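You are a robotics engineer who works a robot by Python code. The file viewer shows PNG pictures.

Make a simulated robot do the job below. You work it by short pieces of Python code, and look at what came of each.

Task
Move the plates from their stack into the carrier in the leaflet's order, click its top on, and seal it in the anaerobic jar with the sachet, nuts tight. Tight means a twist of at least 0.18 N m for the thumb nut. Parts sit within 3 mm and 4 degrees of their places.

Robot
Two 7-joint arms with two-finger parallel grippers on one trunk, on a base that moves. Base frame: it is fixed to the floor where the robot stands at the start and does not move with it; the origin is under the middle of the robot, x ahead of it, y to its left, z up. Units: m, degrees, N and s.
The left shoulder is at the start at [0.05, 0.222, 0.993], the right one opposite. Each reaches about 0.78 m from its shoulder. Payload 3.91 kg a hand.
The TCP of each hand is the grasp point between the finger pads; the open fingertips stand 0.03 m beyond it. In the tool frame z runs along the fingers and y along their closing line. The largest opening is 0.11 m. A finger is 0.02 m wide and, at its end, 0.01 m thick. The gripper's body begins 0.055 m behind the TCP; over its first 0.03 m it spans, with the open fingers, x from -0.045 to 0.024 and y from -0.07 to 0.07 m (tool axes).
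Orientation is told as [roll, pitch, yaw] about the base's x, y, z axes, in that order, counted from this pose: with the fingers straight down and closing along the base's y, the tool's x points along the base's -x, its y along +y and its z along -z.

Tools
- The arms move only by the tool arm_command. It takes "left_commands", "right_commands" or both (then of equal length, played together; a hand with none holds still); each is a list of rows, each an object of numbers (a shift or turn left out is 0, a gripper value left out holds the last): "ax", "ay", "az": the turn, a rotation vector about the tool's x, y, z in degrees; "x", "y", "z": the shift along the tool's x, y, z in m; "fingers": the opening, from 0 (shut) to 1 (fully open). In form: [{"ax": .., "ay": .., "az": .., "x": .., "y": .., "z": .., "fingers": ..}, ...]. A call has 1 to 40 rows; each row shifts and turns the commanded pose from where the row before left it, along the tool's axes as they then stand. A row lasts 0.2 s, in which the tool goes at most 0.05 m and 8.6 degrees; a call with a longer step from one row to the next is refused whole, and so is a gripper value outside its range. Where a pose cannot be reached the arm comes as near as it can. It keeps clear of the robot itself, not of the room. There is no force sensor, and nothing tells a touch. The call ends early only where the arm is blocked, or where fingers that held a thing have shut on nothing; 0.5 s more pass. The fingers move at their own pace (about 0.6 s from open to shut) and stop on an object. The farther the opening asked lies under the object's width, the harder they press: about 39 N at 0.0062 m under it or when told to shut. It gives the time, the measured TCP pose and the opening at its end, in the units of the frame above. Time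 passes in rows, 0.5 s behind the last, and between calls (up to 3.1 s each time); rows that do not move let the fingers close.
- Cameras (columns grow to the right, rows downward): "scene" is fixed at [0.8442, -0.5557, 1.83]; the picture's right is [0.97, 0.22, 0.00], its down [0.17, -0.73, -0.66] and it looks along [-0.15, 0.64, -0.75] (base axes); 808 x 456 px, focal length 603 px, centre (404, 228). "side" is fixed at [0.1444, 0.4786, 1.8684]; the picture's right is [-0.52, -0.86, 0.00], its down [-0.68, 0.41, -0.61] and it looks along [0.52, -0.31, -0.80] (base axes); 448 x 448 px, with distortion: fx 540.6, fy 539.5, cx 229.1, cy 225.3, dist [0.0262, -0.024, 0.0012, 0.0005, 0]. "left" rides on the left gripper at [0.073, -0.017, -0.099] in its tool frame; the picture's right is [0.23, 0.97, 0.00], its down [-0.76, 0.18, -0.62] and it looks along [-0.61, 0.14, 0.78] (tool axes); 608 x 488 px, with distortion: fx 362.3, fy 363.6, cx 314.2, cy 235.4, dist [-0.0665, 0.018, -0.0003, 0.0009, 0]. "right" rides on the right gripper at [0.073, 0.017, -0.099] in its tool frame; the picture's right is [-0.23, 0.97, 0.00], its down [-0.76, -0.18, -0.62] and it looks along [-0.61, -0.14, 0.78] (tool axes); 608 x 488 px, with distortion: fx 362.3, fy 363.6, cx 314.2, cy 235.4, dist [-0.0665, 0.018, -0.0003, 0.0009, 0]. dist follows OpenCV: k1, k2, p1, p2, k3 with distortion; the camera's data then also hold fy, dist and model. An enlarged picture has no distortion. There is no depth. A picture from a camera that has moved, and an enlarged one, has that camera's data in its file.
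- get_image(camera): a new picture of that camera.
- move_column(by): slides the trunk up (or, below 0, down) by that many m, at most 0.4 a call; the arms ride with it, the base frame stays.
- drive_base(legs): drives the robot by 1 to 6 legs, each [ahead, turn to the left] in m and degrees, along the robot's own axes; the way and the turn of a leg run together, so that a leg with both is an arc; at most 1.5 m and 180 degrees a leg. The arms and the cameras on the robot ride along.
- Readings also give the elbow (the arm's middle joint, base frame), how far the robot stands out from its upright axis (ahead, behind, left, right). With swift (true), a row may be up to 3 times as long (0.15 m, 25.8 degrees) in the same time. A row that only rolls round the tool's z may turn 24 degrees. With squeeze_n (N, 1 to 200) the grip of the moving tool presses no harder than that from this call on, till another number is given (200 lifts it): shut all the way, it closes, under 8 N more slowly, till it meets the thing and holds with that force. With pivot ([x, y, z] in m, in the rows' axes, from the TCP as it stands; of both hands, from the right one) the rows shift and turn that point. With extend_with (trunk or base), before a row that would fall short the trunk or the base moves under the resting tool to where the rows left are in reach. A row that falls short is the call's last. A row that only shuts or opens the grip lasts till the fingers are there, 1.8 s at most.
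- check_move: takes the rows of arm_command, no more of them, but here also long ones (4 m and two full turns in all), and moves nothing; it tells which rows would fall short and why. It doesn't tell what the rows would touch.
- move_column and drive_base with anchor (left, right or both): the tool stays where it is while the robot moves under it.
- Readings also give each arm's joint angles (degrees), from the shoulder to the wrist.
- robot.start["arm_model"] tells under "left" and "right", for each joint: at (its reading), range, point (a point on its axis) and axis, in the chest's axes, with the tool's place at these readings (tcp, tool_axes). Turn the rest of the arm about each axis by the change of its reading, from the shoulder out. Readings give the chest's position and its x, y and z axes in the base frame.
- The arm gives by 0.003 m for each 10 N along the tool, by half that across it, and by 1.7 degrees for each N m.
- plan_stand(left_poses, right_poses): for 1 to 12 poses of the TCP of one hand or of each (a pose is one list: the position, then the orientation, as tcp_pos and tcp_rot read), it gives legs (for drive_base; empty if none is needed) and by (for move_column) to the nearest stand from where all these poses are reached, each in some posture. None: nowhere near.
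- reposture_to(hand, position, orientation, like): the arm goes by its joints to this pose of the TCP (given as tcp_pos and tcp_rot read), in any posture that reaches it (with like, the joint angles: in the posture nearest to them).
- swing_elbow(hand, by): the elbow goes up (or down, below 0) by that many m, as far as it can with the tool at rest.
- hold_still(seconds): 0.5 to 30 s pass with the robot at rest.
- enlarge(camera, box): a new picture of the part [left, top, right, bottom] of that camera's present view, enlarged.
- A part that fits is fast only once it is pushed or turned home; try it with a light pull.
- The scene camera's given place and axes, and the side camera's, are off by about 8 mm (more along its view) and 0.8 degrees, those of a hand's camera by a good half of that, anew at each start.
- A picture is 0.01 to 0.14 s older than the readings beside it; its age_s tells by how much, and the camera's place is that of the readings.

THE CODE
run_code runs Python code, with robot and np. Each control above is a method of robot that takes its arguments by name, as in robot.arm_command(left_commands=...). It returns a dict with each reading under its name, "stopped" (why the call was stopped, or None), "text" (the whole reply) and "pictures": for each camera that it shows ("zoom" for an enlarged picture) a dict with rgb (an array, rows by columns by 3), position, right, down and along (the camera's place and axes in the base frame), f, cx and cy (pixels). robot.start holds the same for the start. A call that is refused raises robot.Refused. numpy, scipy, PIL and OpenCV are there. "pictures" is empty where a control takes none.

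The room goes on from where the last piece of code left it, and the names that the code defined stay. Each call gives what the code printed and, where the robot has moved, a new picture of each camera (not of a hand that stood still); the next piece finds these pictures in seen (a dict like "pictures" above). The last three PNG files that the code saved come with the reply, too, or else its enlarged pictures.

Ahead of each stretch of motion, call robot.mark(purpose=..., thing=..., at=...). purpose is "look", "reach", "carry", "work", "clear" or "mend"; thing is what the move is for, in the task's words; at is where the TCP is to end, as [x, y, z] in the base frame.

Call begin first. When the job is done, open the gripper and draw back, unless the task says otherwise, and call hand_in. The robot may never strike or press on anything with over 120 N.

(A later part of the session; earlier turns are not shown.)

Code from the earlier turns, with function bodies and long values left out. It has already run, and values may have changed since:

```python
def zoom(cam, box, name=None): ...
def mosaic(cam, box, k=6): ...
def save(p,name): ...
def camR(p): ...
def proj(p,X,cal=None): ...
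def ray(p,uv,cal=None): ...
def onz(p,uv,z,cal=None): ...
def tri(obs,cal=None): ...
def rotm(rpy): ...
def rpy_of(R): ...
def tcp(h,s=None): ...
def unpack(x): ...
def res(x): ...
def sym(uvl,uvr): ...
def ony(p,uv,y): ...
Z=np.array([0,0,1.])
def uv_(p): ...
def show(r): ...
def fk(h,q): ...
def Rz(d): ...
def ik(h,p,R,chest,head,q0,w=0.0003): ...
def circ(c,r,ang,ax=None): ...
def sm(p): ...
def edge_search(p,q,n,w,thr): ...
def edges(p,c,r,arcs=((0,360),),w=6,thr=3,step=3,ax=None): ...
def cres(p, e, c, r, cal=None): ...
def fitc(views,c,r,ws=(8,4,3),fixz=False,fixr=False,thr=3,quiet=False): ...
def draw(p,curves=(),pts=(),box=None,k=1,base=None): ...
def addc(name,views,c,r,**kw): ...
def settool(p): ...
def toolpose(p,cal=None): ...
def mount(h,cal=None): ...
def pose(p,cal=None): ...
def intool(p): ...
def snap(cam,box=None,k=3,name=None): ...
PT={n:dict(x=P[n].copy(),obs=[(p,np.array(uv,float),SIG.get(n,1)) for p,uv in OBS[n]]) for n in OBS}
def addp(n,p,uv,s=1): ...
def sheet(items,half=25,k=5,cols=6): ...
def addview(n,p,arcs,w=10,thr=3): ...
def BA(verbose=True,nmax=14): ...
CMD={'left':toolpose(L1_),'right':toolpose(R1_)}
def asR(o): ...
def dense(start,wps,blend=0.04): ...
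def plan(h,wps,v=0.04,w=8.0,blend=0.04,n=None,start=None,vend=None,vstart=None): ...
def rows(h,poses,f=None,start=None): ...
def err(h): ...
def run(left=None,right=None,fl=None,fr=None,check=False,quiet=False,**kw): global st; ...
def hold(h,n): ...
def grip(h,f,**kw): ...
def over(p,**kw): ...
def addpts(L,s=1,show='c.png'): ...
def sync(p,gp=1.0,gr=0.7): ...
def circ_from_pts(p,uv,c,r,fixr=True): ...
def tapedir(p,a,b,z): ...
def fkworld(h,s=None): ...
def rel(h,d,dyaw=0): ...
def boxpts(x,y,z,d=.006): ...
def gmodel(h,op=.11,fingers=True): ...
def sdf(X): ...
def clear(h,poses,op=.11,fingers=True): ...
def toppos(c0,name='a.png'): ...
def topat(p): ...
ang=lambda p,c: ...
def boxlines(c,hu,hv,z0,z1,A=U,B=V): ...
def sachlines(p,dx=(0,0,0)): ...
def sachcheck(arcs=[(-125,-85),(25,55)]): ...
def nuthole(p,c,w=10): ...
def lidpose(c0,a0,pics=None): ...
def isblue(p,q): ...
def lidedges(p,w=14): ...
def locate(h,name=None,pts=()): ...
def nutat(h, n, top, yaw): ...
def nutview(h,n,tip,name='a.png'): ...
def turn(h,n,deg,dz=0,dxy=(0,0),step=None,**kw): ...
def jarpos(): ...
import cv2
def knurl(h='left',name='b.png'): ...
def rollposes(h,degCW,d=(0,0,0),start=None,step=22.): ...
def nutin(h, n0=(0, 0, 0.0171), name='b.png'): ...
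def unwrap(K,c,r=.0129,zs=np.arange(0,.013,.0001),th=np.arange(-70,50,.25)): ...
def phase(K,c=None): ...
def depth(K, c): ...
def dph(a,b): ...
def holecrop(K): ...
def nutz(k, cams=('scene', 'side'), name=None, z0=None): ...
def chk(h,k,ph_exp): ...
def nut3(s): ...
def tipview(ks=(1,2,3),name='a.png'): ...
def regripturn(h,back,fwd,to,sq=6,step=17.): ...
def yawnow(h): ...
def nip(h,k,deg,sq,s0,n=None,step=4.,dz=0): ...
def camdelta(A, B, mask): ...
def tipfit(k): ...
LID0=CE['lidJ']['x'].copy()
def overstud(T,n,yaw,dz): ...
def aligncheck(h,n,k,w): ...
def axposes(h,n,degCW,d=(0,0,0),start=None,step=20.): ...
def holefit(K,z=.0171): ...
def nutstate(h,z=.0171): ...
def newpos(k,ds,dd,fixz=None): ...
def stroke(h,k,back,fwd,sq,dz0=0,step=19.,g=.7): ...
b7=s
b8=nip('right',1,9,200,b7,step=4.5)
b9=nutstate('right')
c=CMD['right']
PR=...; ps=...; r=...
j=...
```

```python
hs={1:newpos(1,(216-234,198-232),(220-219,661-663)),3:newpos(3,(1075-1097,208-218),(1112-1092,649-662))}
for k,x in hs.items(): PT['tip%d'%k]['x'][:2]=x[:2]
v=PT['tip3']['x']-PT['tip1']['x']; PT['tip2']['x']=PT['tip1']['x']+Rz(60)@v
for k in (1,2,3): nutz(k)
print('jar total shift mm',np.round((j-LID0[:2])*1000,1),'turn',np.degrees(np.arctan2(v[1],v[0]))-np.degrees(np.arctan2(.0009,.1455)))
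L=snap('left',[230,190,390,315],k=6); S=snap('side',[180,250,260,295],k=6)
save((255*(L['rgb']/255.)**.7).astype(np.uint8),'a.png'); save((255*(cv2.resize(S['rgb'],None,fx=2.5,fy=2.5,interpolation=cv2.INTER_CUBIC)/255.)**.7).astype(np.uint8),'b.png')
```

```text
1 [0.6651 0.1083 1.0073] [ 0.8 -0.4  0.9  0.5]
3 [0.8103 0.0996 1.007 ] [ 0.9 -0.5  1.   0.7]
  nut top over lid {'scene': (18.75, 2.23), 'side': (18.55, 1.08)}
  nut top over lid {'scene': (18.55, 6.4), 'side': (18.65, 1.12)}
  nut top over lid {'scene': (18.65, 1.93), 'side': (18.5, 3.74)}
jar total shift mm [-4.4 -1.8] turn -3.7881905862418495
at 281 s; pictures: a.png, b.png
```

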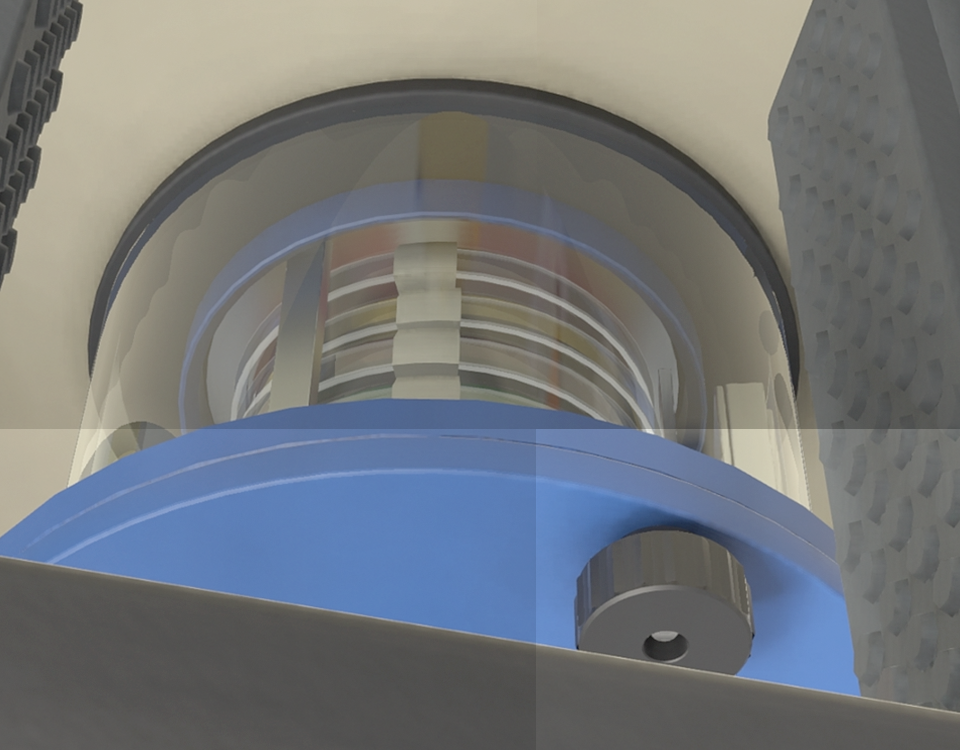

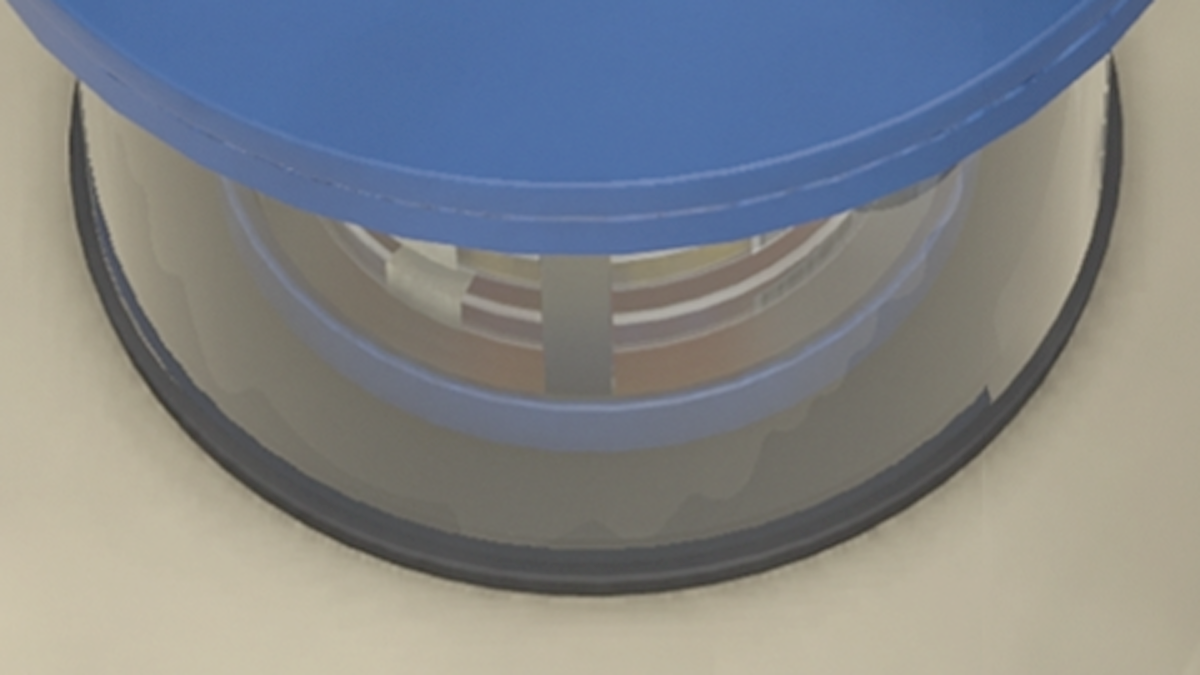

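Request:
hand_in()

```text
Handed in.
```

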